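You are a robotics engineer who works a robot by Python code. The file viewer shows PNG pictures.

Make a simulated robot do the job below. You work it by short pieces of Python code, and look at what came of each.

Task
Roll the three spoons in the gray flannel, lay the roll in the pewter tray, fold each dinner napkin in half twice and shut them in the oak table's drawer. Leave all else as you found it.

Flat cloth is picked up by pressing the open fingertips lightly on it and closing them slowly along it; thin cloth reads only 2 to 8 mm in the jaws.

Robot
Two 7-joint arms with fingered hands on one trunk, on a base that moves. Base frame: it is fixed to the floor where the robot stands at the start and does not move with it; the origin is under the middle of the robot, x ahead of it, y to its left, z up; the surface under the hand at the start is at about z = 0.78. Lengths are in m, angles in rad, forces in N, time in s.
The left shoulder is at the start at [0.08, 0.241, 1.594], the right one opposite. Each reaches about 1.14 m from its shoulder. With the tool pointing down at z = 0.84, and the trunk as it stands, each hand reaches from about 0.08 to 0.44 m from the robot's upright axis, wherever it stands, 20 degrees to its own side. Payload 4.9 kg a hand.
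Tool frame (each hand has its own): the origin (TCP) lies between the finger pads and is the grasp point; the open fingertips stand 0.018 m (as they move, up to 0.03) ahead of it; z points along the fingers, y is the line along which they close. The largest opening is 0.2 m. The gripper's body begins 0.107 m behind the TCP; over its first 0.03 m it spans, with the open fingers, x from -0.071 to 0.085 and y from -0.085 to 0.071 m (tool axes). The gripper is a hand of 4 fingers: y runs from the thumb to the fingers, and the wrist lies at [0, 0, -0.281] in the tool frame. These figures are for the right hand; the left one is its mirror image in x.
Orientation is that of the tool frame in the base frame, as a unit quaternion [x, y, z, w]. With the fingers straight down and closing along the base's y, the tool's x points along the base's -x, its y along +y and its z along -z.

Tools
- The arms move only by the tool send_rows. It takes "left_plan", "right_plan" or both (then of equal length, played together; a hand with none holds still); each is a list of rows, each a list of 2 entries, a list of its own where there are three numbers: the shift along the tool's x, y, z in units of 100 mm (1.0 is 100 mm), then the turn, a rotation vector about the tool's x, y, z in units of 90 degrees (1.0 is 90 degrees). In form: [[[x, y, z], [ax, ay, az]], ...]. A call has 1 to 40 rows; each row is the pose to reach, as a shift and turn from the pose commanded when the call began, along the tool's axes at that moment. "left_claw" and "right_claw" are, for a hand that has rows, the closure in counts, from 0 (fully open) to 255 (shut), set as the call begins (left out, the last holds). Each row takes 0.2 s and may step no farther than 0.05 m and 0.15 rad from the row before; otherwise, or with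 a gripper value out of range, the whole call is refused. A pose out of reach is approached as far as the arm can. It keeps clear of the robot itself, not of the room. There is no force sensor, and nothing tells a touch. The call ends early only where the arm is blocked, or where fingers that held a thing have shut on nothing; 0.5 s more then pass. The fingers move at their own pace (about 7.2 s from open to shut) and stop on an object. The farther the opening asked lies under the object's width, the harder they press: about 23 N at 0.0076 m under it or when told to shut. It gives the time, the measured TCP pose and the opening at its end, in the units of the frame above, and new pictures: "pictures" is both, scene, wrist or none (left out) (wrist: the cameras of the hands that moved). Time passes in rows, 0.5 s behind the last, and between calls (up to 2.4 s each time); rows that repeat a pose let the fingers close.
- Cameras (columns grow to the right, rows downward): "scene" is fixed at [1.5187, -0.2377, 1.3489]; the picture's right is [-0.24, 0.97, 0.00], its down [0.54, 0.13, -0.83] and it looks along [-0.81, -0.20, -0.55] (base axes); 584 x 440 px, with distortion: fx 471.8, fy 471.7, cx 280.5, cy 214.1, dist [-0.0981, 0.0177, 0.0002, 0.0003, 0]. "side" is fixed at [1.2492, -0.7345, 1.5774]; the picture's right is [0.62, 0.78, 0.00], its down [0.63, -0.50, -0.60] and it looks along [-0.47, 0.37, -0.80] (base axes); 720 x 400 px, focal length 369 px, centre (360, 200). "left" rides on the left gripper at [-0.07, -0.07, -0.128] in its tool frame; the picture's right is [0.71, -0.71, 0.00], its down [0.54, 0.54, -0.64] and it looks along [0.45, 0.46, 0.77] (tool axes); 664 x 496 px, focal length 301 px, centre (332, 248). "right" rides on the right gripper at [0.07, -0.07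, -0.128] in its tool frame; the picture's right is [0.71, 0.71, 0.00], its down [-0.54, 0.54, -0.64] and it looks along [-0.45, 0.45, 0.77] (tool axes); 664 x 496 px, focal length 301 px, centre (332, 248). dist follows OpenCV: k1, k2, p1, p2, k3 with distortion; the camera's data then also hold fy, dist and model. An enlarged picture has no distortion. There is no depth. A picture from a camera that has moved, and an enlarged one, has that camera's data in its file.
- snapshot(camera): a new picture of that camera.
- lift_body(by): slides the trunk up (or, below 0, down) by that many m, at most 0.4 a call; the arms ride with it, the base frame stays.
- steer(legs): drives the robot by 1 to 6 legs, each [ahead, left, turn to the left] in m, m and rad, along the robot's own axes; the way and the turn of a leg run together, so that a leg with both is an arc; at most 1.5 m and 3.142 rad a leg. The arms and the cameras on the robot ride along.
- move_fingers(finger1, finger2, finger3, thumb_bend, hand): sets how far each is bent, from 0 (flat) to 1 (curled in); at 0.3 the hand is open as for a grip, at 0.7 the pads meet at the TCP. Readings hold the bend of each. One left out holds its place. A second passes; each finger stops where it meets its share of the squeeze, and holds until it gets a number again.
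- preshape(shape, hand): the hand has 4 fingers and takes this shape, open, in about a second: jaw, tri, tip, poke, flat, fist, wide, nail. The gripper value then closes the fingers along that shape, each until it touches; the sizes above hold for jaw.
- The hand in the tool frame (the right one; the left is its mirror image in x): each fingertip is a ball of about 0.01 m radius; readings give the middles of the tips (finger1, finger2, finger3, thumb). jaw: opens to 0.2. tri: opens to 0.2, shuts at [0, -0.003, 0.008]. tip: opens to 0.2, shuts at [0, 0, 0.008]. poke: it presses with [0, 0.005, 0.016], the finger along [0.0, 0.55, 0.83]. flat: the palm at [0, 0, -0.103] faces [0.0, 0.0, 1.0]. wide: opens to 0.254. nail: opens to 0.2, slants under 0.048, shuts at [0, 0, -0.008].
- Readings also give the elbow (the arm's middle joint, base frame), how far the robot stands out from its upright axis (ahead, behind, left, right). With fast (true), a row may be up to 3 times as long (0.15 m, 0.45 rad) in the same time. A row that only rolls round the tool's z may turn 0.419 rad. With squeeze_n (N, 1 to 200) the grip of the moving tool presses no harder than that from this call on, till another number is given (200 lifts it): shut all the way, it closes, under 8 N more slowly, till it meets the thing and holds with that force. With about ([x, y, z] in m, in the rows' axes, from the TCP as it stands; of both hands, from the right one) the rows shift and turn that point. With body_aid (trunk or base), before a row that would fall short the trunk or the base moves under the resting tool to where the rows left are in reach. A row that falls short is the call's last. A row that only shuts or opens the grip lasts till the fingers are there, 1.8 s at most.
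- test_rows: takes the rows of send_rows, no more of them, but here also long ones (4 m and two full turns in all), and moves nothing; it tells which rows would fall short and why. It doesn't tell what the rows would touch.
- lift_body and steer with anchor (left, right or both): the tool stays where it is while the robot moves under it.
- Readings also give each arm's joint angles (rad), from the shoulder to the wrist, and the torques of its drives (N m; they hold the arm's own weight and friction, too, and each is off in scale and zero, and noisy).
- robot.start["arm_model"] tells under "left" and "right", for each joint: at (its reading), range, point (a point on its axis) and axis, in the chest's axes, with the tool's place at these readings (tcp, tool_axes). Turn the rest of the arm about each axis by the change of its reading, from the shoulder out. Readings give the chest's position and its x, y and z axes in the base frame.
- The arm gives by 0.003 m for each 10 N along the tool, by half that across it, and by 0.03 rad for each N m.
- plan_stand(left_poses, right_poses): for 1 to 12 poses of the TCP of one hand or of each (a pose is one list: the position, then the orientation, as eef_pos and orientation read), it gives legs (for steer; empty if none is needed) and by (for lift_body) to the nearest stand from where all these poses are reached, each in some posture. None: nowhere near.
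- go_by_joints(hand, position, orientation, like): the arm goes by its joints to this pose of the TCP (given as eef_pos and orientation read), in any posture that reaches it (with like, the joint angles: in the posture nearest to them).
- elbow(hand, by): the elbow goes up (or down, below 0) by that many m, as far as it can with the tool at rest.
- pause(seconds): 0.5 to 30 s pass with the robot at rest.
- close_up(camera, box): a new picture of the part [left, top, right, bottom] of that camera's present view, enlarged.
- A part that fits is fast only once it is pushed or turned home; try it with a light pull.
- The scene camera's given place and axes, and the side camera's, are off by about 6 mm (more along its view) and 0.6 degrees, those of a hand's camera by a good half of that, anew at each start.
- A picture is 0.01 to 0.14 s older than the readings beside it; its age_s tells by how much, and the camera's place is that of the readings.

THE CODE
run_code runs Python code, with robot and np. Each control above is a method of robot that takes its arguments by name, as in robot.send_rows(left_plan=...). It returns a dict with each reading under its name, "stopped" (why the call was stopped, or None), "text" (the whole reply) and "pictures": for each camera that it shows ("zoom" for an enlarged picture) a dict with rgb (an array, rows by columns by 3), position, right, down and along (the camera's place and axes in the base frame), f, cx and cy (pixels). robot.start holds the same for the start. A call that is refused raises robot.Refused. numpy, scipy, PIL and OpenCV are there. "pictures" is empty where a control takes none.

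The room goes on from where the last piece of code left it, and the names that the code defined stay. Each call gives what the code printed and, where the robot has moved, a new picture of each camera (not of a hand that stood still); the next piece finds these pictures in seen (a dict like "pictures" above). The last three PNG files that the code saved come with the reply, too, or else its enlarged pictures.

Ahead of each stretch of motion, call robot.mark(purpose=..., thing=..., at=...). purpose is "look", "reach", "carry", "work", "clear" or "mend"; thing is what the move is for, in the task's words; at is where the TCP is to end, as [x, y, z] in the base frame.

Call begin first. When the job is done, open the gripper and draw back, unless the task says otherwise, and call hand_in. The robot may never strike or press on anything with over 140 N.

Request:
begin()

```text
The code runs in /workdir/runs/start0.
time: 0.0
left_eef_pos: [0.4964, -0.0232, 0.9738]
left_orientation: [0.0, 1.0, 0.0, -0.001]
left_gripper_width: 0.1999
left_shape: jaw
left_bend: [0.3, 0.3, 0.3, 0.3]
left_fingertips: [[-0.1098, 0.0003, 0.0083], [0.0, 0.1098, 0.0085], [0.1104, 0.0001, 0.0079], [-0.0004, -0.1102, 0.0084]]
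left_joint angles: [0.606, 0.482, -1.546, 1.819, 0.494, -1.799, 2.63]
left_joint torques: [-0.42, 14.83, 7.03, 9.8, 0.13, 0.15, 0.01]
left_elbow: [0.275, 0.326, 1.198]
right_eef_pos: [0.5139, -0.477, 1.0047]
right_orientation: [0.001, 1.0, 0.0, -0.001]
right_gripper_width: 0.1999
right_shape: jaw
right_bend: [0.3, 0.3, 0.3, 0.3]
right_fingertips: [[0.1098, 0.0004, 0.0075], [0.0005, 0.1093, 0.0084], [-0.1084, -0.0005, 0.0083], [0.0, -0.1106, 0.0074]]
right_joint angles: [-0.651, 0.602, 1.593, 1.871, -0.62, -1.803, -2.679]
right_joint torques: [1.4, 22.12, -8.64, 7.5, 0.03, 0.11, -0.11]
right_elbow: [0.306, -0.12, 1.225]
trunk travel left (down, up): [-0.612, 0.228]
robot x, y, heading: [0.0001, 0.0014, 0.002]
stands out: [0.64, 0.3, 0.4, 0.6]
chest position: [0.0058, -0.0007, 1.5936]
chest axes: [[1.0, 0.0001, -0.0037], [-0.0001, 1.0, 0.0005], [0.0037, -0.0005, 1.0]]
at 0 s; pictures: scene, right, left, side
```

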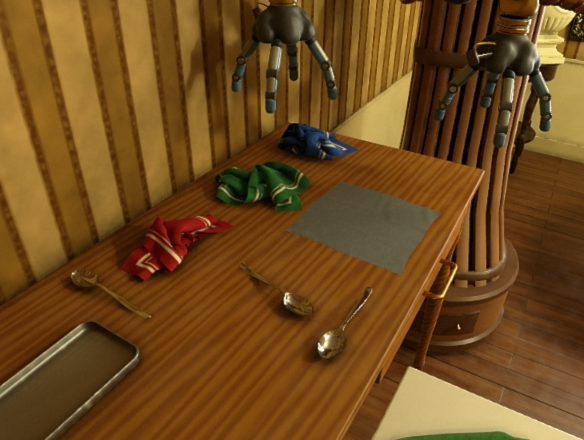

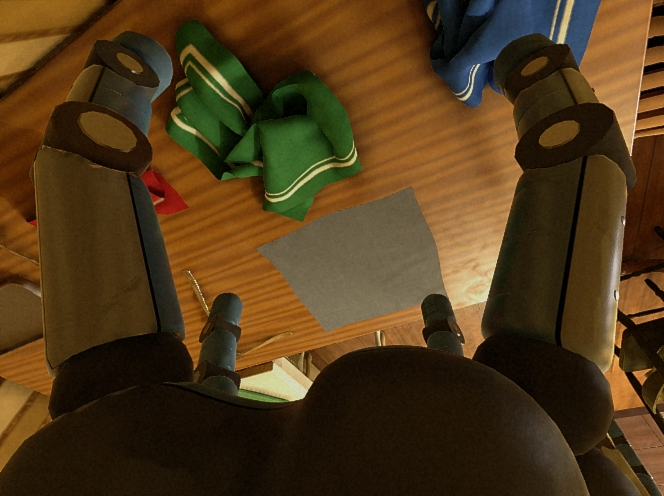

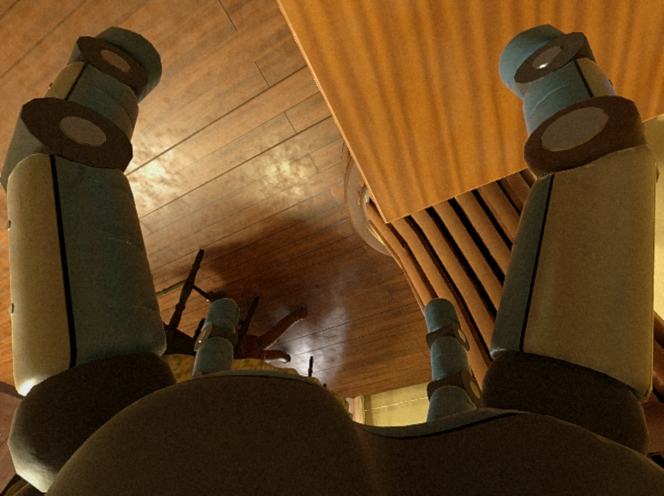

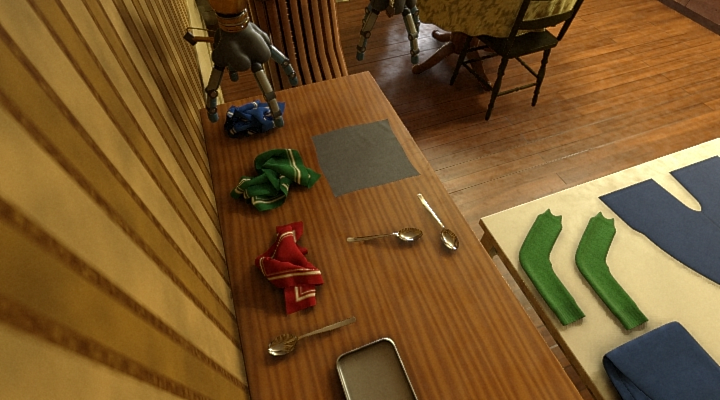

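```python
import numpy as np, cv2, json
from PIL import Image
print(robot.start.keys())
for k,v in robot.start['pictures'].items():
    print(k,{kk:(vv if kk!='rgb' else vv.shape) for kk,vv in v.items()})
print(json.dumps(robot.start['arm_model'],default=lambda o:np.asarray(o).tolist()))
print(robot.start['text'])
for k in ['scene','side']:
    im=Image.fromarray(robot.start['pictures'][k]['rgb']); im=im.resize((im.width*2,im.height*2),Image.LANCZOS); im.save(f'{k}0.png')
```

```text
dict_keys(['stopped', 'text', 'time', 'left_eef_pos', 'left_orientation', 'left_gripper_width', 'left_shape', 'left_bend', 'left_fingertips', 'left_joint angles', 'left_joint torques', 'left_elbow', 'right_eef_pos', 'right_orientation', 'right_gripper_width', 'right_shape', 'right_bend', 'right_fingertips', 'right_joint angles', 'right_joint torques', 'right_elbow', 'trunk travel left (down, up)', 'robot x, y, heading', 'stands out', 'chest position', 'chest axes', 'pictures', 'arm_model'])
scene {'position': array([ 1.5187, -0.2377,  1.3489]), 'right': array([-0.2424,  0.9702,  0.    ]), 'down': array([ 0.5353,  0.1338, -0.834 ]), 'along': array([-0.8091, -0.2022, -0.5517]), 'f': 471.8, 'cx': 280.5, 'cy': 214.1, 'fy': 471.7, 'dist': array([-0.0981,  0.0177,  0.0002,  0.0003,  0.    ]), 'model': 'radial', 'age_s': 0.098, 'rgb': (440, 584, 3)}
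right {'position': array([ 0.444 , -0.5465,  1.1331]), 'right': array([-0.7067,  0.7075,  0.0012]), 'down': array([0.5429, 0.5413, 0.6421]), 'along': array([ 0.4536,  0.4544, -0.7666]), 'f': 301.2, 'cx': 332.0, 'cy': 248.0, 'age_s': 0.022, 'rgb': (496, 664, 3)}
left {'position': array([ 0.566 , -0.0933,  1.1021]), 'right': array([-7.068e-01, -7.074e-01,  6.000e-04]), 'down': array([-0.541 ,  0.5411,  0.6438]), 'along': array([-0.4557,  0.4547, -0.7651]), 'f': 301.2, 'cx': 332.0, 'cy': 248.0, 'age_s': 0.042, 'rgb': (496, 664, 3)}
side {'position': array([ 1.2492, -0.7345,  1.5774]), 'right': array([0.6216, 0.7833, 0.    ]), 'down': array([ 0.6275, -0.4979, -0.5987]), 'along': array([-0.4689,  0.3721, -0.801 ]), 'f': 369.1, 'cx': 360.0, 'cy': 200.0, 'age_s': 0.066, 'rgb': (400, 720, 3)}
{"left": {"at": [0.60633, 0.48171, -1.54706, 1.81846, 0.49358, -1.79943, 2.63021], "range": [[-1.8675, 1.8675], [-1.15192, 2.16421], [-2.56563, 2.56563], [0.03491, 2.56563], [-2.86234, 2.86234], [-2.00713, 2.00713], [-3.00197, 3.00197]], "point": [[0.0738, 0.2418, 0.1106], [0.0742, 0.2417, 0.0003], [0.1257, 0.2771, -0.1184], [0.2702, 0.3261, -0.3949], [0.3543, 0.2162, -0.3999], [0.4876, -0.0222, -0.3353], [0.488, -0.0222, -0.4053]], "axis": [[-0.0037, 0.0005, 1.0], [0.5699, -0.8217, 0.0025], [-0.3839, -0.2636, 0.8849], [-0.7128, -0.5246, -0.4655], [-0.4749, 0.8494, -0.23], [-0.8722, -0.4891, -0.005], [-0.006, 0.0006, 1.0]], "slides": [false, false, false, false, false, false, false], "tcp": [0.4893, -0.0224, -0.616], "tool_axes": [[-1.0, 0.0004, -0.006], [0.0004, 1.0, -0.0006], [0.006, -0.0006, -1.0]]}, "right": {"at": [-0.65188, 0.60266, 1.59279, 1.87082, -0.61994, -1.80327, -2.67908], "range": [[-1.8675, 1.8675], [-1.15192, 2.16421], [-2.56563, 2.56563], [0.03491, 2.56563], [-2.86234, 2.86234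], [-2.00713, 2.00713], [-3.00197, 3.00197]], "point": [[0.0738, -0.2401, 0.1108], [0.0742, -0.2402, 0.0005], [0.135, -0.1941, -0.1098], [0.3015, -0.1199, -0.3676], [0.3837, -0.2313, -0.3694], [0.5049, -0.4759, -0.3039], [0.5053, -0.4759, -0.3739]], "axis": [[0.0037, -0.0005, -1.0], [0.6067, -0.795, 0.0026], [0.4536, 0.3435, -0.8224], [-0.666, -0.4825, -0.5689], [0.4317, -0.8713, 0.2336], [-0.8955, -0.445, -0.0049], [0.0059, -0.0008, -1.0]], "slides": [false, false, false, false, false, false, false], "tcp": [0.5066, -0.4761, -0.5846], "tool_axes": [[-1.0, 0.0013, -0.0059], [0.0013, 1.0, -0.0008], [0.0059, -0.0008, -1.0]]}}
time: 0.0
left_eef_pos: [0.4964, -0.0232, 0.9738]
left_orientation: [0.0, 1.0, 0.0, -0.001]
left_gripper_width: 0.1999
left_shape: jaw
left_bend: [0.3, 0.3, 0.3, 0.3]
left_fingertips: [[-0.1098, 0.0003, 0.0083], [0.0, 0.1098, 0.0085], [0.1104, 0.0001, 0.0079], [-0.0004, -0.1102, 0.0084]]
left_joint angles: [0.606, 0.482, -1.546, 1.819, 0.494, -1.799, 2.63]
left_joint torques: [-0.42, 14.83, 7.03, 9.8, 0.13, 0.15, 0.01]
left_elbow: [0.275, 0.326, 1.198]
right_eef_pos: [0.5139, -0.477, 1.0047]
right_orientation: [0.001, 1.0, 0.0, -0.001]
right_gripper_width: 0.1999
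right_shape: jaw
right_bend: [0.3, 0.3, 0.3, 0.3]
right_fingertips: [[0.1098, 0.0004, 0.0075], [0.0005, 0.1093, 0.0084], [-0.1084, -0.0005, 0.0083], [0.0, -0.1106, 0.0074]]
right_joint angles: [-0.651, 0.602, 1.593, 1.871, -0.62, -1.803, -2.679]
right_joint torques: [1.4, 22.12, -8.64, 7.5, 0.03, 0.11, -0.11]
right_elbow: [0.306, -0.12, 1.225]
trunk travel left (down, up): [-0.612, 0.228]
robot x, y, heading: [0.0001, 0.0014, 0.002]
stands out: [0.64, 0.3, 0.4, 0.6]
chest position: [0.0058, -0.0007, 1.5936]
chest axes: [[1.0, 0.0001, -0.0037], [-0.0001, 1.0, 0.0005], [0.0037, -0.0005, 1.0]]
at 0 s; pictures: scene0.png, side0.png
```

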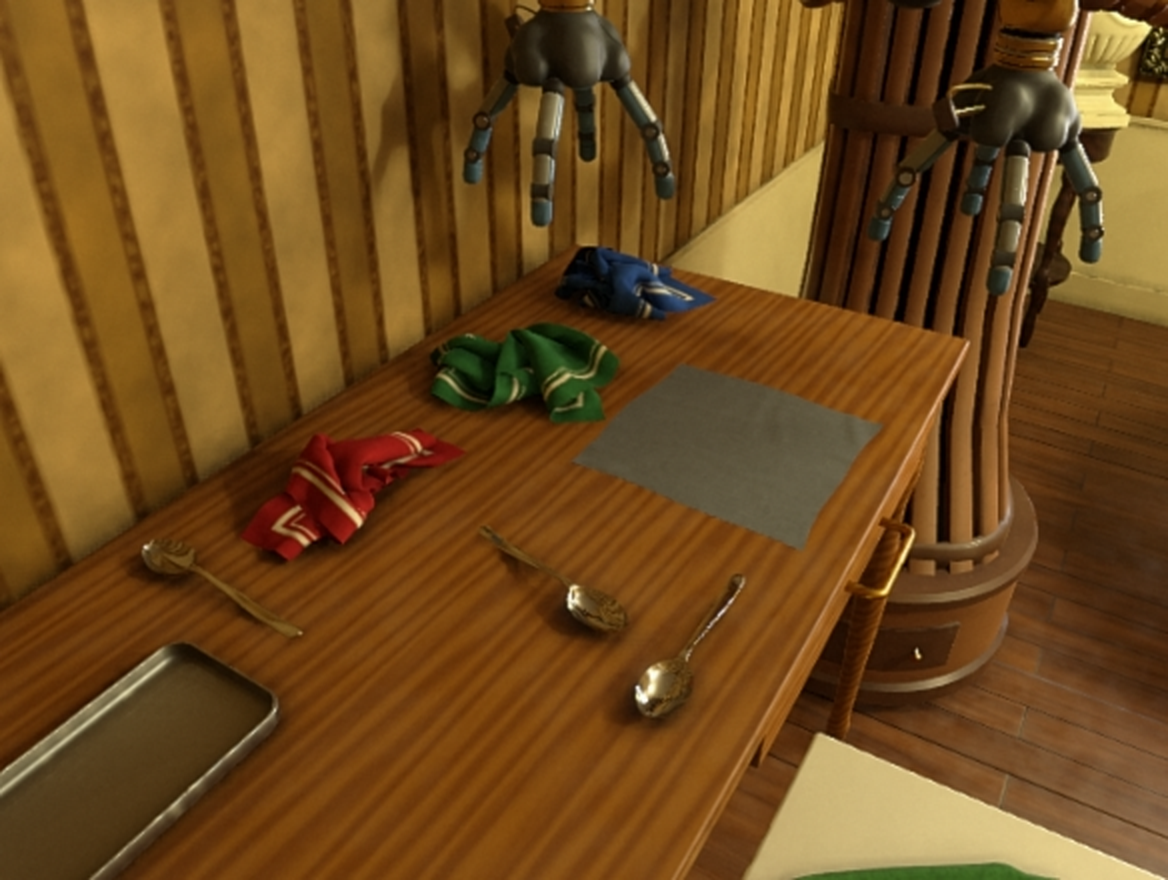

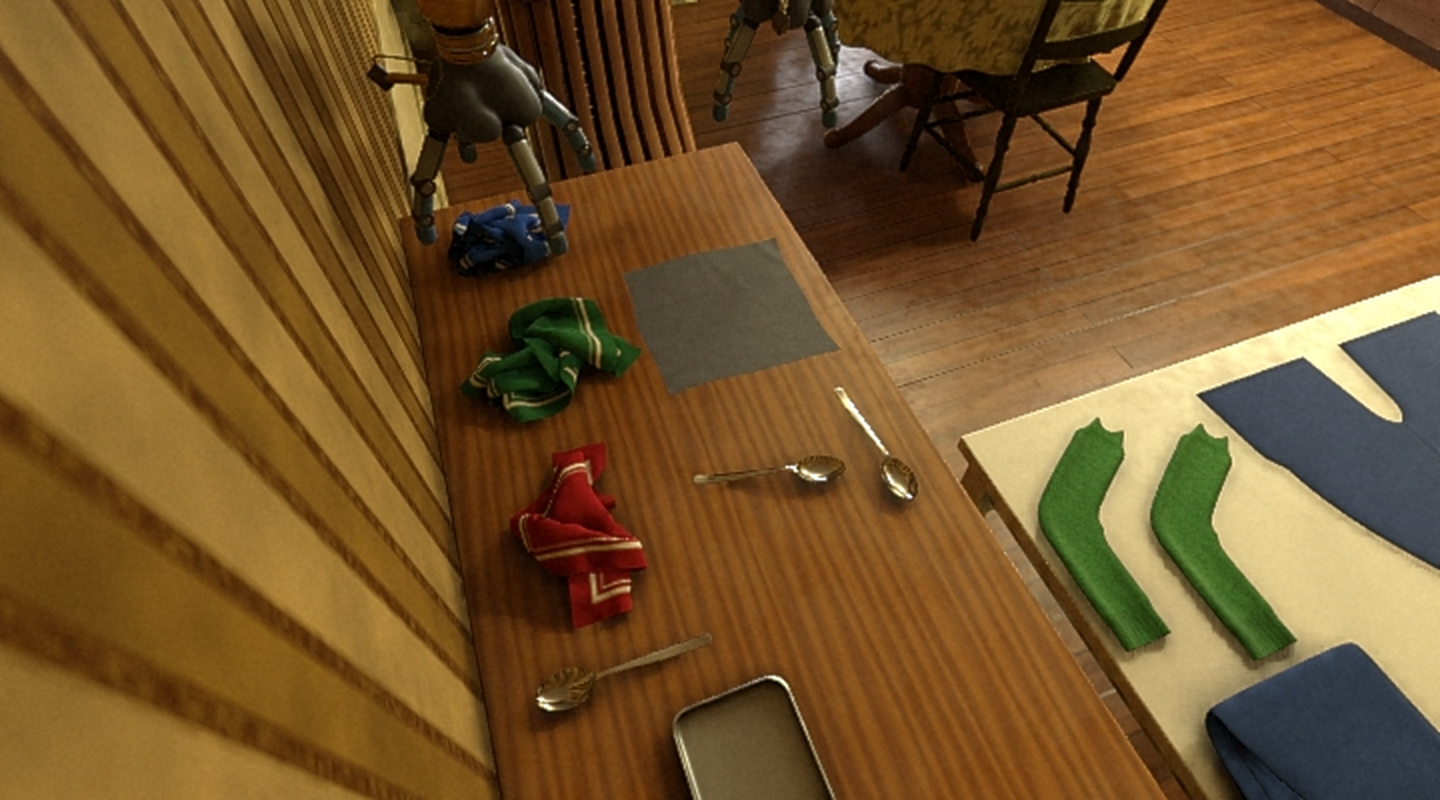

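```python
from scipy.spatial.transform import Rotation as Rot, Slerp
def proj(c,P):
    P=np.asarray(P,float); d=P-c['position']
    z=d@c['along']; x=(d@c['right'])/z; y=(d@c['down'])/z
    if 'dist' in c and c['dist'] is not None:
        k1,k2,p1,p2,k3=c['dist']; r2=x*x+y*y; s=1+k1*r2+k2*r2*r2+k3*r2**3
        x,y=x*s+2*p1*x*y+p2*(r2+2*x*x), y*s+p1*(r2+2*y*y)+2*p2*x*y
    return np.stack([c['f']*x+c['cx'], c.get('fy',c['f'])*y+c['cy']],-1)
def ray(c,u,v):
    x=(u-c['cx'])/c['f']; y=(v-c['cy'])/c.get('fy',c['f'])
    if 'dist' in c and c['dist'] is not None:
        K=np.eye(3); p=cv2.undistortPoints(np.array([[[x,y]]],float),K,np.array(c['dist']))[0,0]; x,y=p
    d=c['along']+x*c['right']+y*c['down']; return d/np.linalg.norm(d)
def hit(c,u,v,z=0.78):
    d=ray(c,u,v); t=(z-c['position'][2])/d[2]; return c['position']+t*d
def tri(obs):
    A=np.zeros((3,3)); b=np.zeros(3)
    for c,u,v in obs:
        d=ray(c,u,v); M=np.eye(3)-np.outer(d,d); A+=M; b+=M@c['position']
    P=np.linalg.solve(A,b)
    err=[np.linalg.norm(np.cross(P-c['position'],ray(c,u,v))) for c,u,v in obs]
    return P,err
def topview(c,x0,x1,y0,y1,z=0.78,res=0.001,grid=0.1,name=None):
    # picture: right=+x, up=+y
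    xs=np.arange(x0,x1,res); ys=np.arange(y1,y0,-res)
    X,Y=np.meshgrid(xs,ys); P=np.stack([X,Y,np.full_like(X,z)],-1)
    uv=proj(c,P).astype(np.float32)
    front=((P-c['position'])@c['along'])>0.02
    im=cv2.remap(c['rgb'],uv[...,0],uv[...,1],cv2.INTER_CUBIC); im[~front]=0
    im=np.ascontiguousarray(im)
    if grid:
        ov=im.copy()
        for gx in np.arange(np.ceil(x0/grid)*grid,x1,grid):
            i=int(round((gx-x0)/res)); cv2.line(ov,(i,0),(i,im.shape[0]),(255,255,255),1); cv2.putText(im,f'{gx:.2f}',(i+2,12),0,0.4,(255,255,0),1); cv2.putText(ov,f'{gx:.2f}',(i+2,12),0,0.4,(255,255,0),1)
        for gy in np.arange(np.ceil(y0/grid)*grid,y1,grid):
            j=int(round((y1-gy)/res)); cv2.line(ov,(0,j),(im.shape[1],j),(255,255,255),1); cv2.putText(im,f'{gy:.2f}',(2,j-2),0,0.4,(255,255,0),1); cv2.putText(ov,f'{gy:.2f}',(2,j-2),0,0.4,(255,255,0),1)
        im=cv2.addWeighted(im,0.7,ov,0.3,0)
    if name: Image.fromarray(im).save(name)
    return im
S0=robot.start['pictures']
topview(S0['scene'],0.2,1.7,-1.0,0.3,res=0.00125,name='t_scene.png')
topview(S0['side'],0.2,1.7,-1.0,0.3,res=0.00125,name='t_side.png')
print(tri([(S0['scene'],969/2,341/2),(S0['side'],738/2,142/2)]))
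print(tri([(S0['scene'],883/2,425/2),(S0['side'],776/2,238/2)]))
print(tri([(S0['scene'],801/2,548/2),(S0['side'],839/2,348/2)]))
print(tri([(S0['scene'],574/2,462/2),(S0['side'],670/2,394/2)]))
print(tri([(S0['scene'],683/2,363/2),(S0['side'],624/2,275/2)]))
```

```text
(array([0.34665548, 0.022259  , 0.7792611 ]), [np.float64(0.004344197686853631), np.float64(0.004344197686853762)])
(array([ 0.59052037, -0.09851847,  0.78376507]), [np.float64(0.0043415240473891345), np.float64(0.0043415240473890435)])
(array([ 0.82021686, -0.17983783,  0.78125251]), [np.float64(0.004904130107141361), np.float64(0.004904130107141237)])
(array([ 0.73789844, -0.41543251,  0.78143057]), [np.float64(0.004905515691417076), np.float64(0.004905515691417001)])
(array([ 0.50760219, -0.33465905,  0.78279153]), [np.float64(0.0031240527207302624), np.float64(0.00312405272073028)])
at 0 s; pictures: t_scene.png, t_side.png
```

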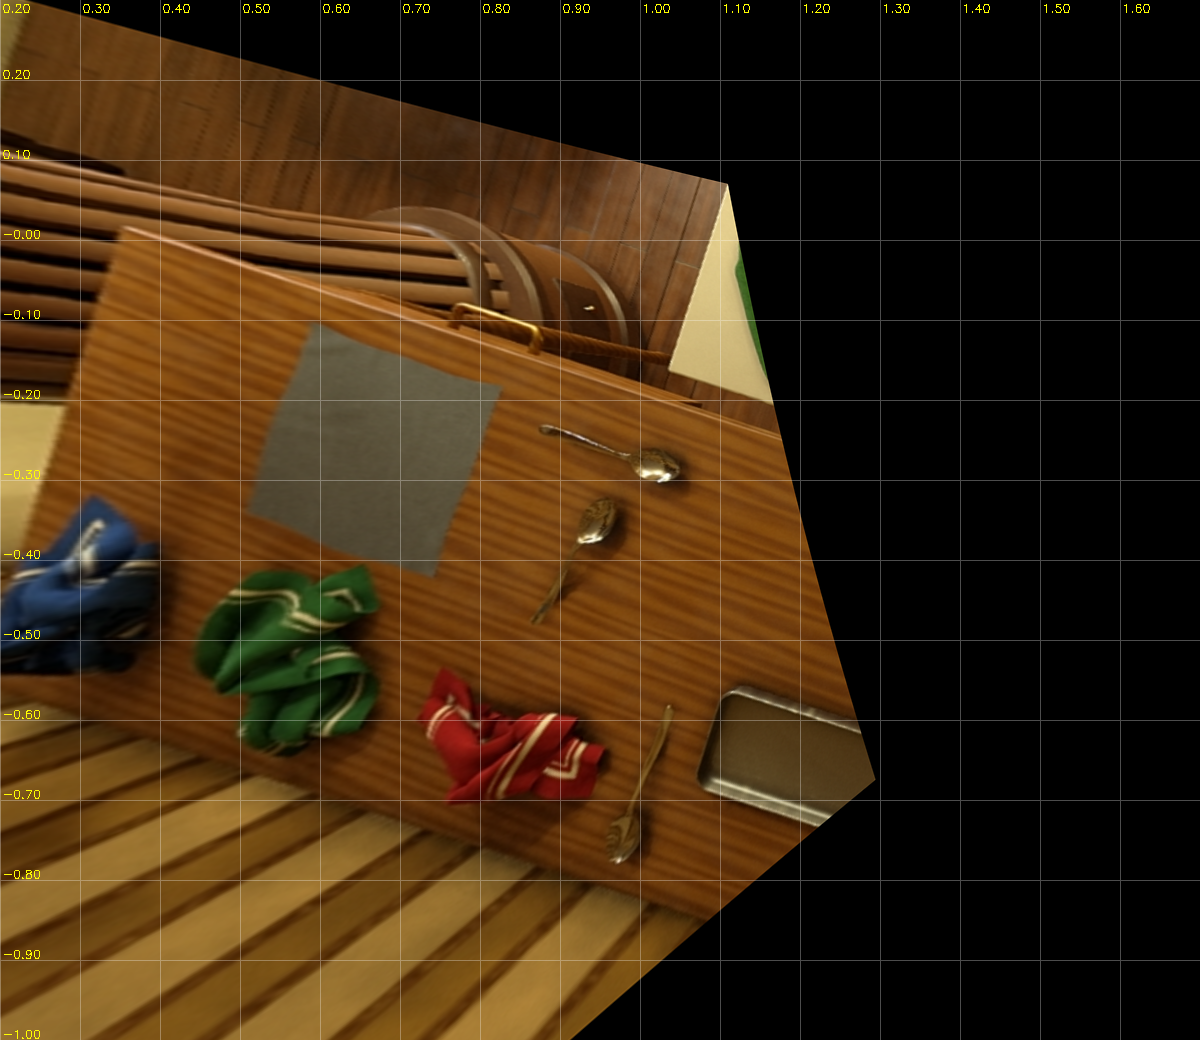

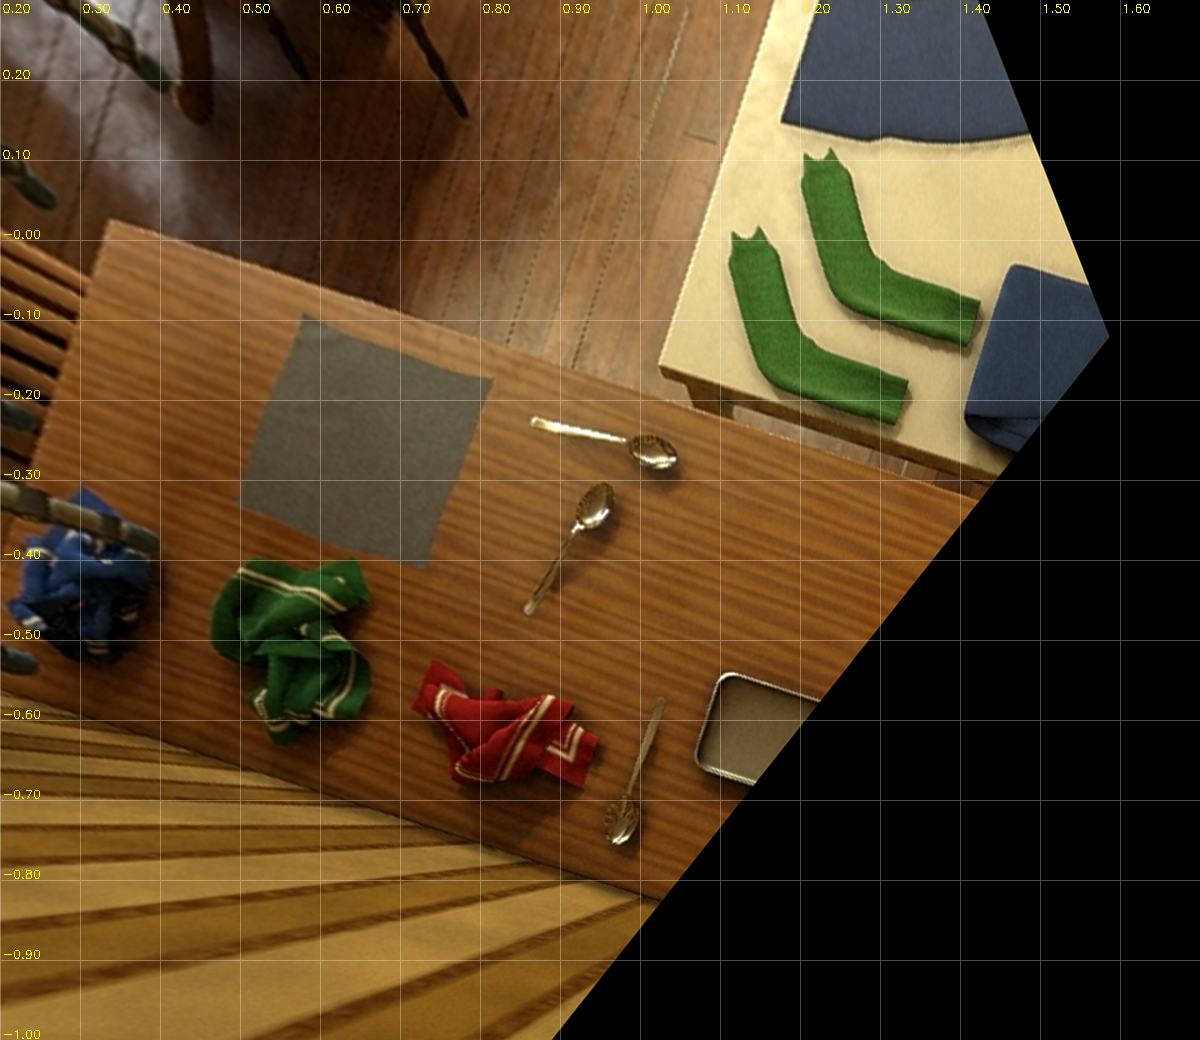

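```python
z1=robot.close_up(camera='scene',box=[360,200,520,400])
Image.fromarray(z1['pictures']['zoom']['rgb']).save('a.png')
print({k:v for k,v in z1['pictures']['zoom'].items() if k!='rgb'}, z1['pictures']['zoom']['rgb'].shape)
z2=robot.close_up(camera='scene',box=[220,240,400,375])
Image.fromarray(z2['pictures']['zoom']['rgb']).save('b.png')
z3=robot.close_up(camera='side',box=[330,175,480,265])
Image.fromarray(z3['pictures']['zoom']['rgb']).save('c.png')
```

```text
{'position': array([ 1.5187, -0.2377,  1.3489]), 'right': array([-0.2424,  0.9702,  0.    ]), 'down': array([ 0.5353,  0.1338, -0.834 ]), 'along': array([-0.8091, -0.2022, -0.5517]), 'f': 1003.9, 'cx': -58.1, 'cy': 30.8, 'age_s': 0.098} (443, 584, 3)
at 0 s; pictures: a.png, b.png, c.png
```

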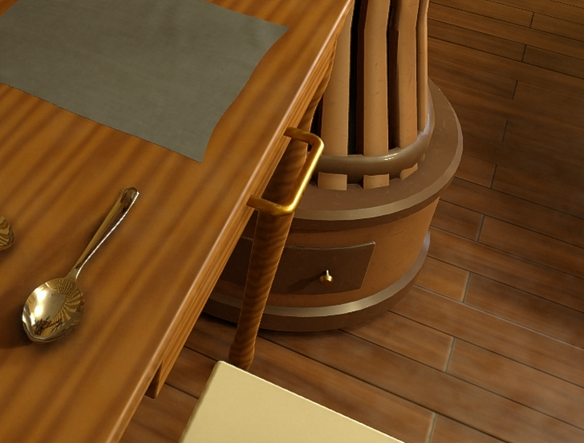

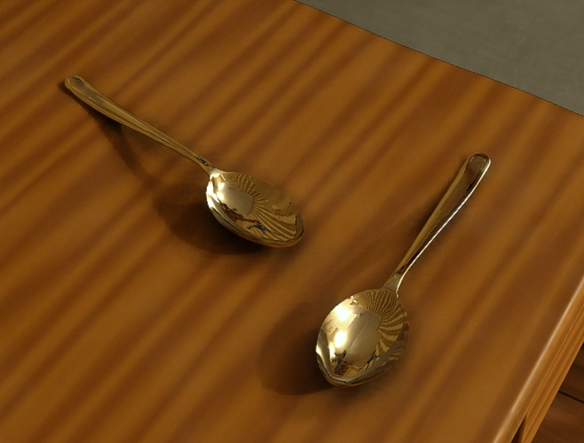

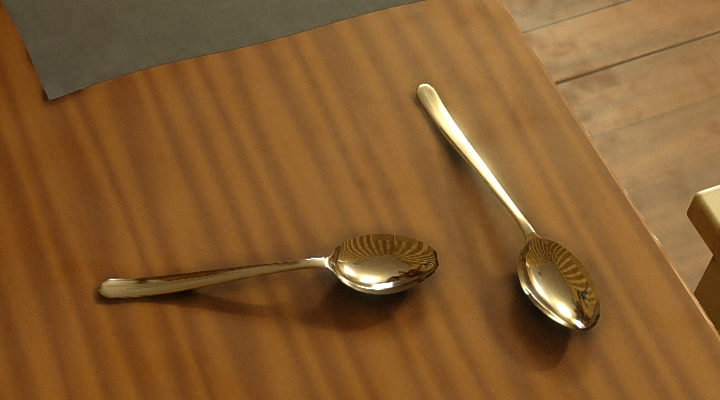

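```python
topview(S0['side'],-1.2,1.6,-0.6,2.0,z=0.0,res=0.003,grid=0.2,name='a.png')
def zoom(cam,box,name=None):
    z=robot.close_up(camera=cam,box=[int(round(b)) for b in box])['pictures']['zoom']
    if name: Image.fromarray(z['rgb']).save(name)
    return z
z=zoom('side',[200,85,360,225],'b.png')
z=zoom('scene',[110,150,320,290],'c.png')
```

```text
at 0 s; pictures: a.png, b.png, c.png
```

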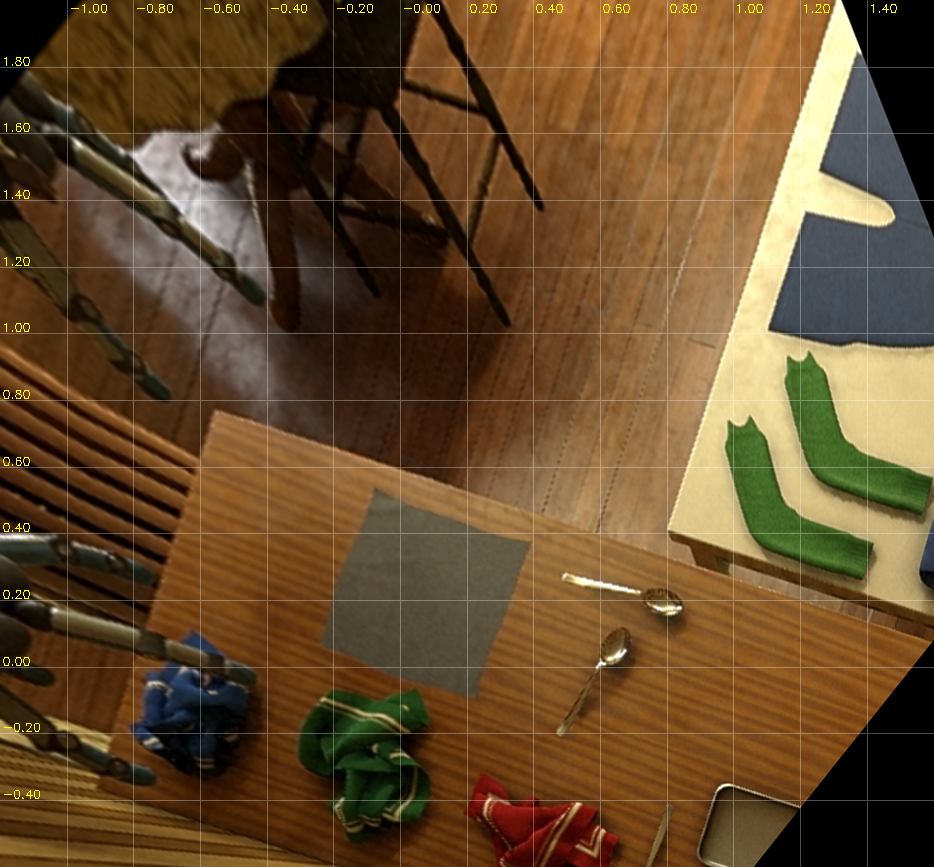

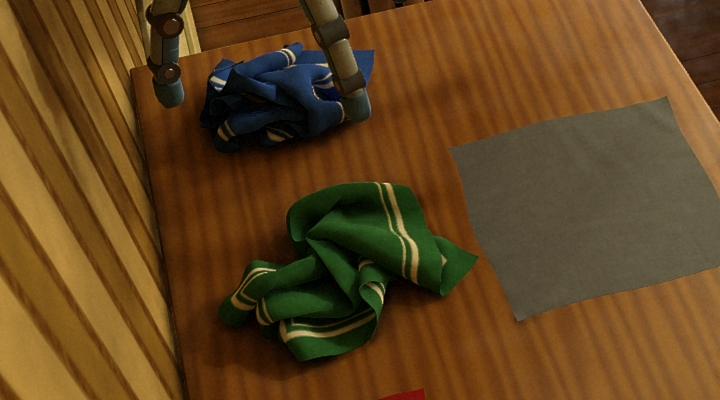

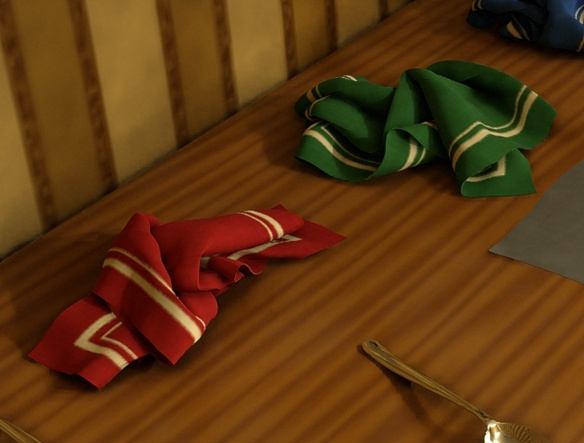

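```python
def Rq(q): return Rot.from_quat(q).as_matrix()
def tips_world(r,h):
    return np.array(r[h+'_eef_pos'])+np.array(r[h+'_fingertips'])@Rq(r[h+'_orientation']).T
r0=robot.start
def zoom_at(cam,P,half=40,base=None):
    c=(base or S0)[cam]; u,v=proj(c,P); H,W=c['rgb'].shape[:2]
    hw=half; hh=half*H/W
    u=np.clip(u,hw,W-hw); v=np.clip(v,hh,H-hh)
    return zoom(cam,[u-hw,v-hh,u+hw,v+hh])
def tile(items,name,size=160,scale=2,cols=5):
    # items: (cam dict, u, v, label): crops around (u,v), cross at the middle
    T=[]
    for c,u,v,lab in items:
        M=np.array([[scale,0,size*scale/2-scale*u],[0,scale,size*scale/2-scale*v]],float)
        t=cv2.warpAffine(c['rgb'],M,(size*scale,size*scale),flags=cv2.INTER_CUBIC)
        t=np.clip(255*(t/255.)**0.7,0,255).astype(np.uint8)
        m=size*scale//2
        for a,b in [((m-14,m),(m-4,m)),((m+4,m),(m+14,m)),((m,m-14),(m,m-4)),((m,m+4),(m,m+14))]: cv2.line(t,a,b,(255,0,255),1)
        cv2.putText(t,lab,(3,14),0,0.5,(255,255,0),1); T.append(t)
    while len(T)%cols: T.append(np.zeros_like(T[0]))
    im=np.vstack([np.hstack(T[i:i+cols]) for i in range(0,len(T),cols)]); Image.fromarray(im).save(name)
PT={'tc':[0.3467,0.0223,0.78],'f1':[0.5905,-0.0985,0.782],'f2':[0.8202,-0.1798,0.782],'f3':[0.7379,-0.4154,0.782],'f4':[0.5076,-0.3347,0.782]}
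Z={}
items=[]
for cam in ['scene','side','right']:
    for k,P in PT.items():
        cc=cam
        if cam=='right' and k=='tc': cc='left'
        z=zoom_at(cc,P,half=S0[cc]['rgb'].shape[1]/10); Z[cc,k]=z; u,v=proj(z,P); items.append((z,u,v,f'{cc} {k}'))
tile(items,'a.png',size=120,scale=2)
items=[]
for cam in ['scene','side']:
    for h in ['left','right']:
        for i,P in enumerate(tips_world(r0,h)):
            PT[h[0]+str(i)]=P
            z=zoom_at(cam,P,half=S0[cam]['rgb'].shape[1]/10); Z[cam,h[0]+str(i)]=z; u,v=proj(z,P); items.append((z,u,v,f'{cam} {h}{i} r={0.01*z["f"]/((P-z["position"])@z["along"])*2:.0f}'))
tile(items,'b.png',size=140,scale=2,cols=4)
```

```text
at 0 s; pictures: a.png, b.png
```

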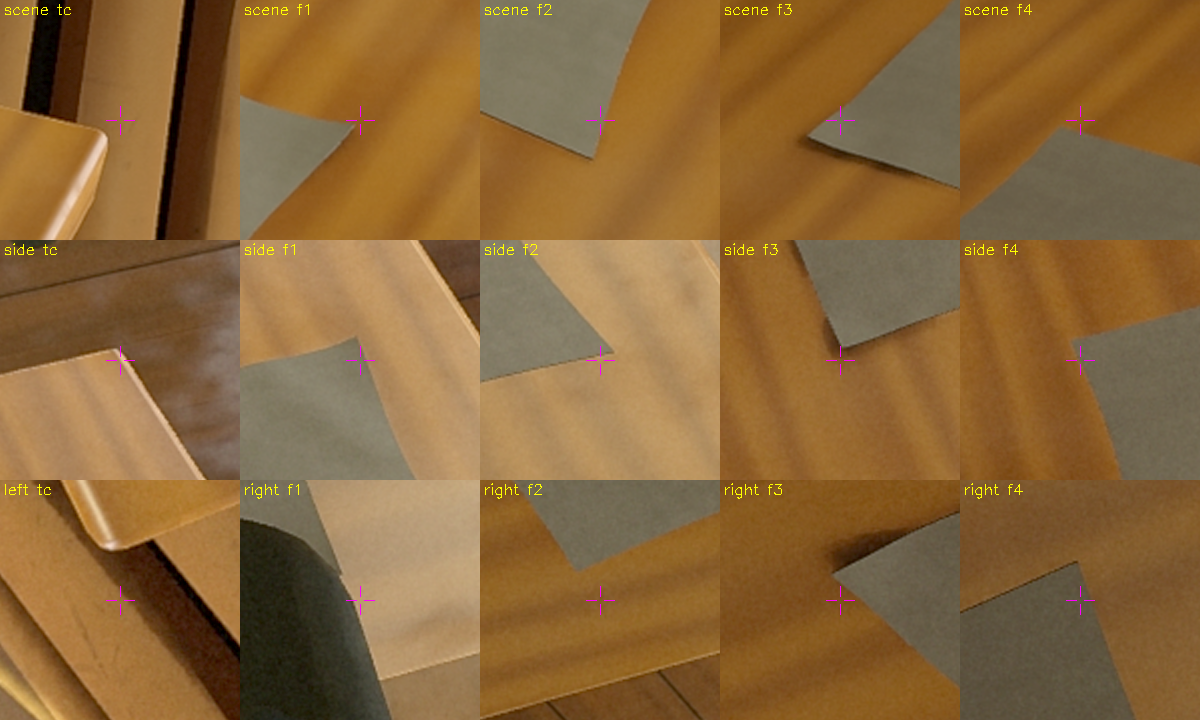

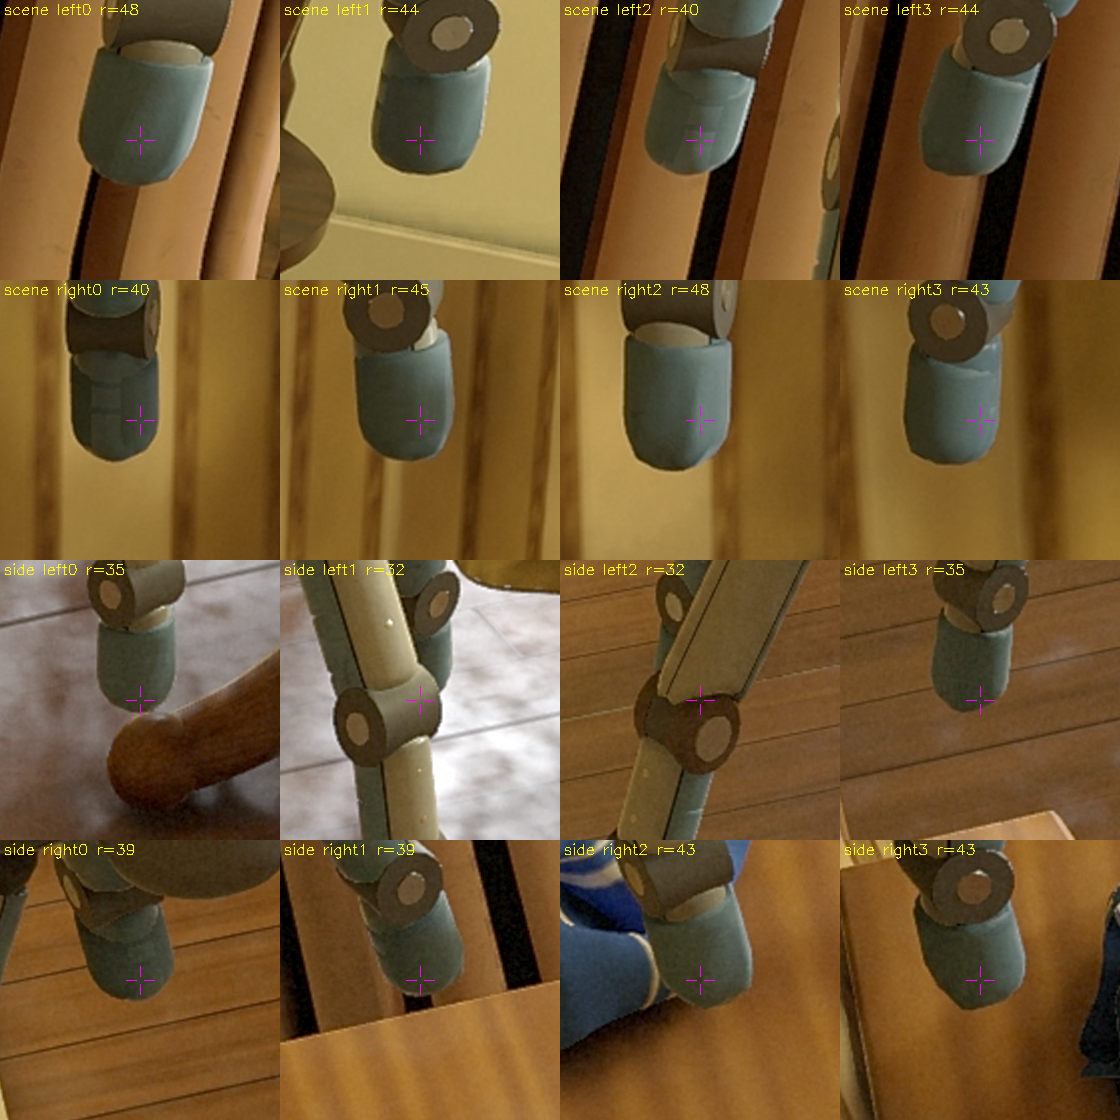

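```python
from scipy.optimize import least_squares
OBS=[] # (camname, camdict, pointname, u, v, sigma_px, toolR)
def addobs(cam,k,x,y,m,sig,R=None):
    z=Z[cam,k]; u,v=proj(z,PT[k]); OBS.append((cam,{a:b for a,b in z.items() if a!='rgb'},k,u+(x-m)/2,v+(y-m)/2,sig))
for cam,k,x,y in [('scene','tc',110,132),('scene','f1',116,124),('scene','f2',114,159),('scene','f3',87,136),('scene','f4',99,126),('side','tc',119,107),('side','f1',117,97),('side','f2',134,112),('side','f3',122,108),('side','f4',112,100),('left','tc',106,75),('right','f1',103,96),('right','f2',99,92),('right','f3',112,95),('right','f4',118,82)]:
    addobs(cam,k,x,y,120,2.0 if k=='tc' else 0.8)
for cam,k,x,y in [('scene','l0',136,135),('scene','l1',145,130),('scene','l2',132,133),('scene','l3',129,131),('scene','r0',114,140),('scene','r1',126,135),('scene','r2',116,140),('scene','r3',110,140),('side','l0',137,116),('side','l3',130,116),('side','r0',133,120),('side','r1',143,117),('side','r2',148,122),('side','r3',138,124)]:
    addobs(cam,k,x,y,140,2.5)
KNOWN={k:np.array(PT[k]) for k in PT if k[0] in 'lr'}
CAL={k:np.zeros(6) for k in ['scene','side','left','right']}
def corr(c,p):
    B=np.stack([c['right'],c['down'],c['along']],1)
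    U,_,Vt=np.linalg.svd(B); B=U@Vt
    B2=B@Rot.from_rotvec(p[3:]).as_matrix()
    d=dict(c); d['position']=c['position']+B@p[:3]; d['right'],d['down'],d['along']=B2.T; return d
def C(c,name): return corr(c,CAL[name])
FREE={k:np.array(PT[k],float) for k in ['tc','f1','f2','f3','f4']}
ZPRI={'tc':(0,0.001),'f1':(0.002,0.002),'f2':(0.002,0.002),'f3':(0.003,0.002),'f4':(0.002,0.002)}
ZT=0.78
def BA():
    global ZT
    names=list(CAL); fk=list(FREE)
    x0=np.concatenate([CAL[n] for n in names]+[FREE[k] for k in fk]+[[ZT]])
    def res(x):
        cal={n:x[6*i:6*i+6] for i,n in enumerate(names)}; P=dict(KNOWN); P.update({k:x[24+3*i:27+3*i] for i,k in enumerate(fk)})
        r=[]
        for cam,c,k,u,v,s in OBS: r+=list((proj(corr(c,cal[cam]),P[k])-[u,v])/s)
        for n in names:
            f=1 if n in('scene','side') else 0.55
            r+=list(cal[n][:3]/(np.array([0.004,0.004,0.007])*f))+list(cal[n][3:]/(0.007*f))
        for k,(dz,s) in ZPRI.items(): r.append((P[k][2]-x[-1]-dz)/s)
        r.append((x[-1]-0.78)/0.005)
        return np.array(r)
    s=least_squares(res,x0,x_scale=0.005); x=s.x
    for i,n in enumerate(names): CAL[n]=x[6*i:6*i+6]
    for i,k in enumerate(fk): FREE[k]=x[24+3*i:27+3*i]
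    ZT=x[-1]
    print('rms',np.sqrt(np.mean(s.fun**2)),'ZT',ZT); 
    for n in names: print(n,np.round(CAL[n][:3]*1000,1),np.round(np.degrees(CAL[n][3:]),2))
    return s
s=BA(); print({k:np.round(v,4) for k,v in FREE.items()})
sc=C(S0['scene'],'scene'); sd=C(S0['side'],'side')
print(hit(sd,1160/2,795/2,ZT),hit(sd,1000/2,552/2,ZT),hit(sc,680/2,872/2,ZT))
```

```text
rms 0.5098378374120291 ZT 0.778892105946134
scene [ 1.2  1.5 11.4] [0.21 0.18 0.25]
side [-4.1 -0.1 -1.8] [-0.37  0.19  0.26]
left [-0.3  0.6  0.3] [-0.04 -0.02  0.01]
right [-0.6  1.8 -6.3] [-0.23  0.01 -0.14]
{'tc': array([0.3525, 0.0205, 0.7788]), 'f1': array([ 0.5911, -0.0987,  0.7821]), 'f2': array([ 0.8263, -0.18  ,  0.78  ]), 'f3': array([ 0.7404, -0.4177,  0.7821]), 'f4': array([ 0.5055, -0.3362,  0.7805])}
[ 1.4228118  -0.33440765  0.77889211] [ 1.1644043  -0.2520201   0.77889211] [ 1.16379057 -0.24590312  0.77889211]
at 0 s; pictures: none, as the robot has not moved
```

```python
TH=np.radians(-18.4); TO=np.array([0.3525,0.0205,0.0])
RT=Rot.from_euler('z',TH).as_matrix()
def W(p): return np.asarray(p,float)@RT.T+TO   # table frame (u,v,z) -> base
def T(p): return (np.asarray(p,float)-TO)@RT
def snap(cam): 
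    return C(robot.snapshot(camera=cam)['pictures'][cam],cam)
def zoomC(cam,box,name=None): return C(zoom(cam,box,name),cam)
def ortho(cams,u0,u1,v0,v1,z=None,res=0.0005,grid=0.05,name=None,gamma=0.8,marks=()):
    z=ZT if z is None else z
    us=np.arange(u0,u1,res); vs=np.arange(v1,v0,-res)
    U,V=np.meshgrid(us,vs); P=W(np.stack([U,V,np.full_like(U,z)],-1))
    out=np.zeros(U.shape+(3,),np.uint8)
    for c in cams:
        uv=proj(c,P).astype(np.float32); H,Wd=c['rgb'].shape[:2]
        ok=(((P-c['position'])@c['along'])>0.02)&(uv[...,0]>=1)&(uv[...,0]<=Wd-2)&(uv[...,1]>=1)&(uv[...,1]<=H-2)
        im=cv2.remap(c['rgb'],uv[...,0],uv[...,1],cv2.INTER_CUBIC); out[ok]=im[ok]
    raw=out.copy()
    out=np.clip(255*(out/255.)**gamma,0,255).astype(np.uint8)
    if grid:
        ov=out.copy()
        for g in np.arange(np.ceil(u0/grid-1e-6)*grid,u1,grid):
            i=int(round((g-u0)/res)); cv2.line(ov,(i,0),(i,out.shape[0]),(255,255,255),1)
        for g in np.arange(np.ceil(v0/grid-1e-6)*grid,v1,grid):
            j=int(round((v1-g)/res)); cv2.line(ov,(0,j),(out.shape[1],j),(255,255,255),1)
        out=cv2.addWeighted(out,0.75,ov,0.25,0)
        for g in np.arange(np.ceil(u0/grid-1e-6)*grid,u1,grid): cv2.putText(out,f'{g:.2f}',(int((g-u0)/res)+2,12),0,0.42,(255,255,0),1)
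        for g in np.arange(np.ceil(v0/grid-1e-6)*grid,v1,grid): cv2.putText(out,f'{g:.2f}',(2,int((v1-g)/res)-2),0,0.42,(255,255,0),1)
    for m in marks: cv2.drawMarker(out,(int(round((m[0]-u0)/res)),int(round((v1-m[1])/res))),(255,0,255),cv2.MARKER_CROSS,12,1)
    if name: Image.fromarray(out).save(name)
    return raw
def region(cam,u0,u1,v0,v1,z0=None,z1=None,n=1,base=None):
    z0=ZT if z0 is None else z0; z1=z0+0.04 if z1 is None else z1
    c=base or snap(cam); H,Wd=c['rgb'].shape[:2]; out=[c]
    us=np.linspace(u0,u1,n+1); vs=np.linspace(v0,v1,n+1)
    for i in range(n):
        for j in range(n):
            uv=proj(c,W([[a,b,zz] for a in us[i:i+2] for b in vs[j:j+2] for zz in (z0,z1)]))
            l,t=np.maximum(uv.min(0)-2,0); r,b=np.minimum(uv.max(0)+2,[Wd,H])
            if r-l>8 and b-t>8: out.append(zoomC(cam,[l,t,r,b]))
    return out
cs=region('side',-0.05,1.25,-0.65,0.15,n=4); ortho(cs,-0.05,1.25,-0.65,0.2,res=0.001,name='a.png')
cc=region('scene',-0.05,1.25,-0.65,0.15,n=4); ortho(cc,-0.05,1.25,-0.65,0.2,res=0.001,name='b.png')
print(T([0,0,0]))
print('2nd table corner',T(tri([(sc,819/2,732/2),(sd,960/2,437/2)])[0]))
```

```text
[-0.32800799 -0.13071824  0.        ]
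2nd table corner [0.69853473 0.04053891 0.77677208]
at 0 s; pictures: a.png, b.png
```

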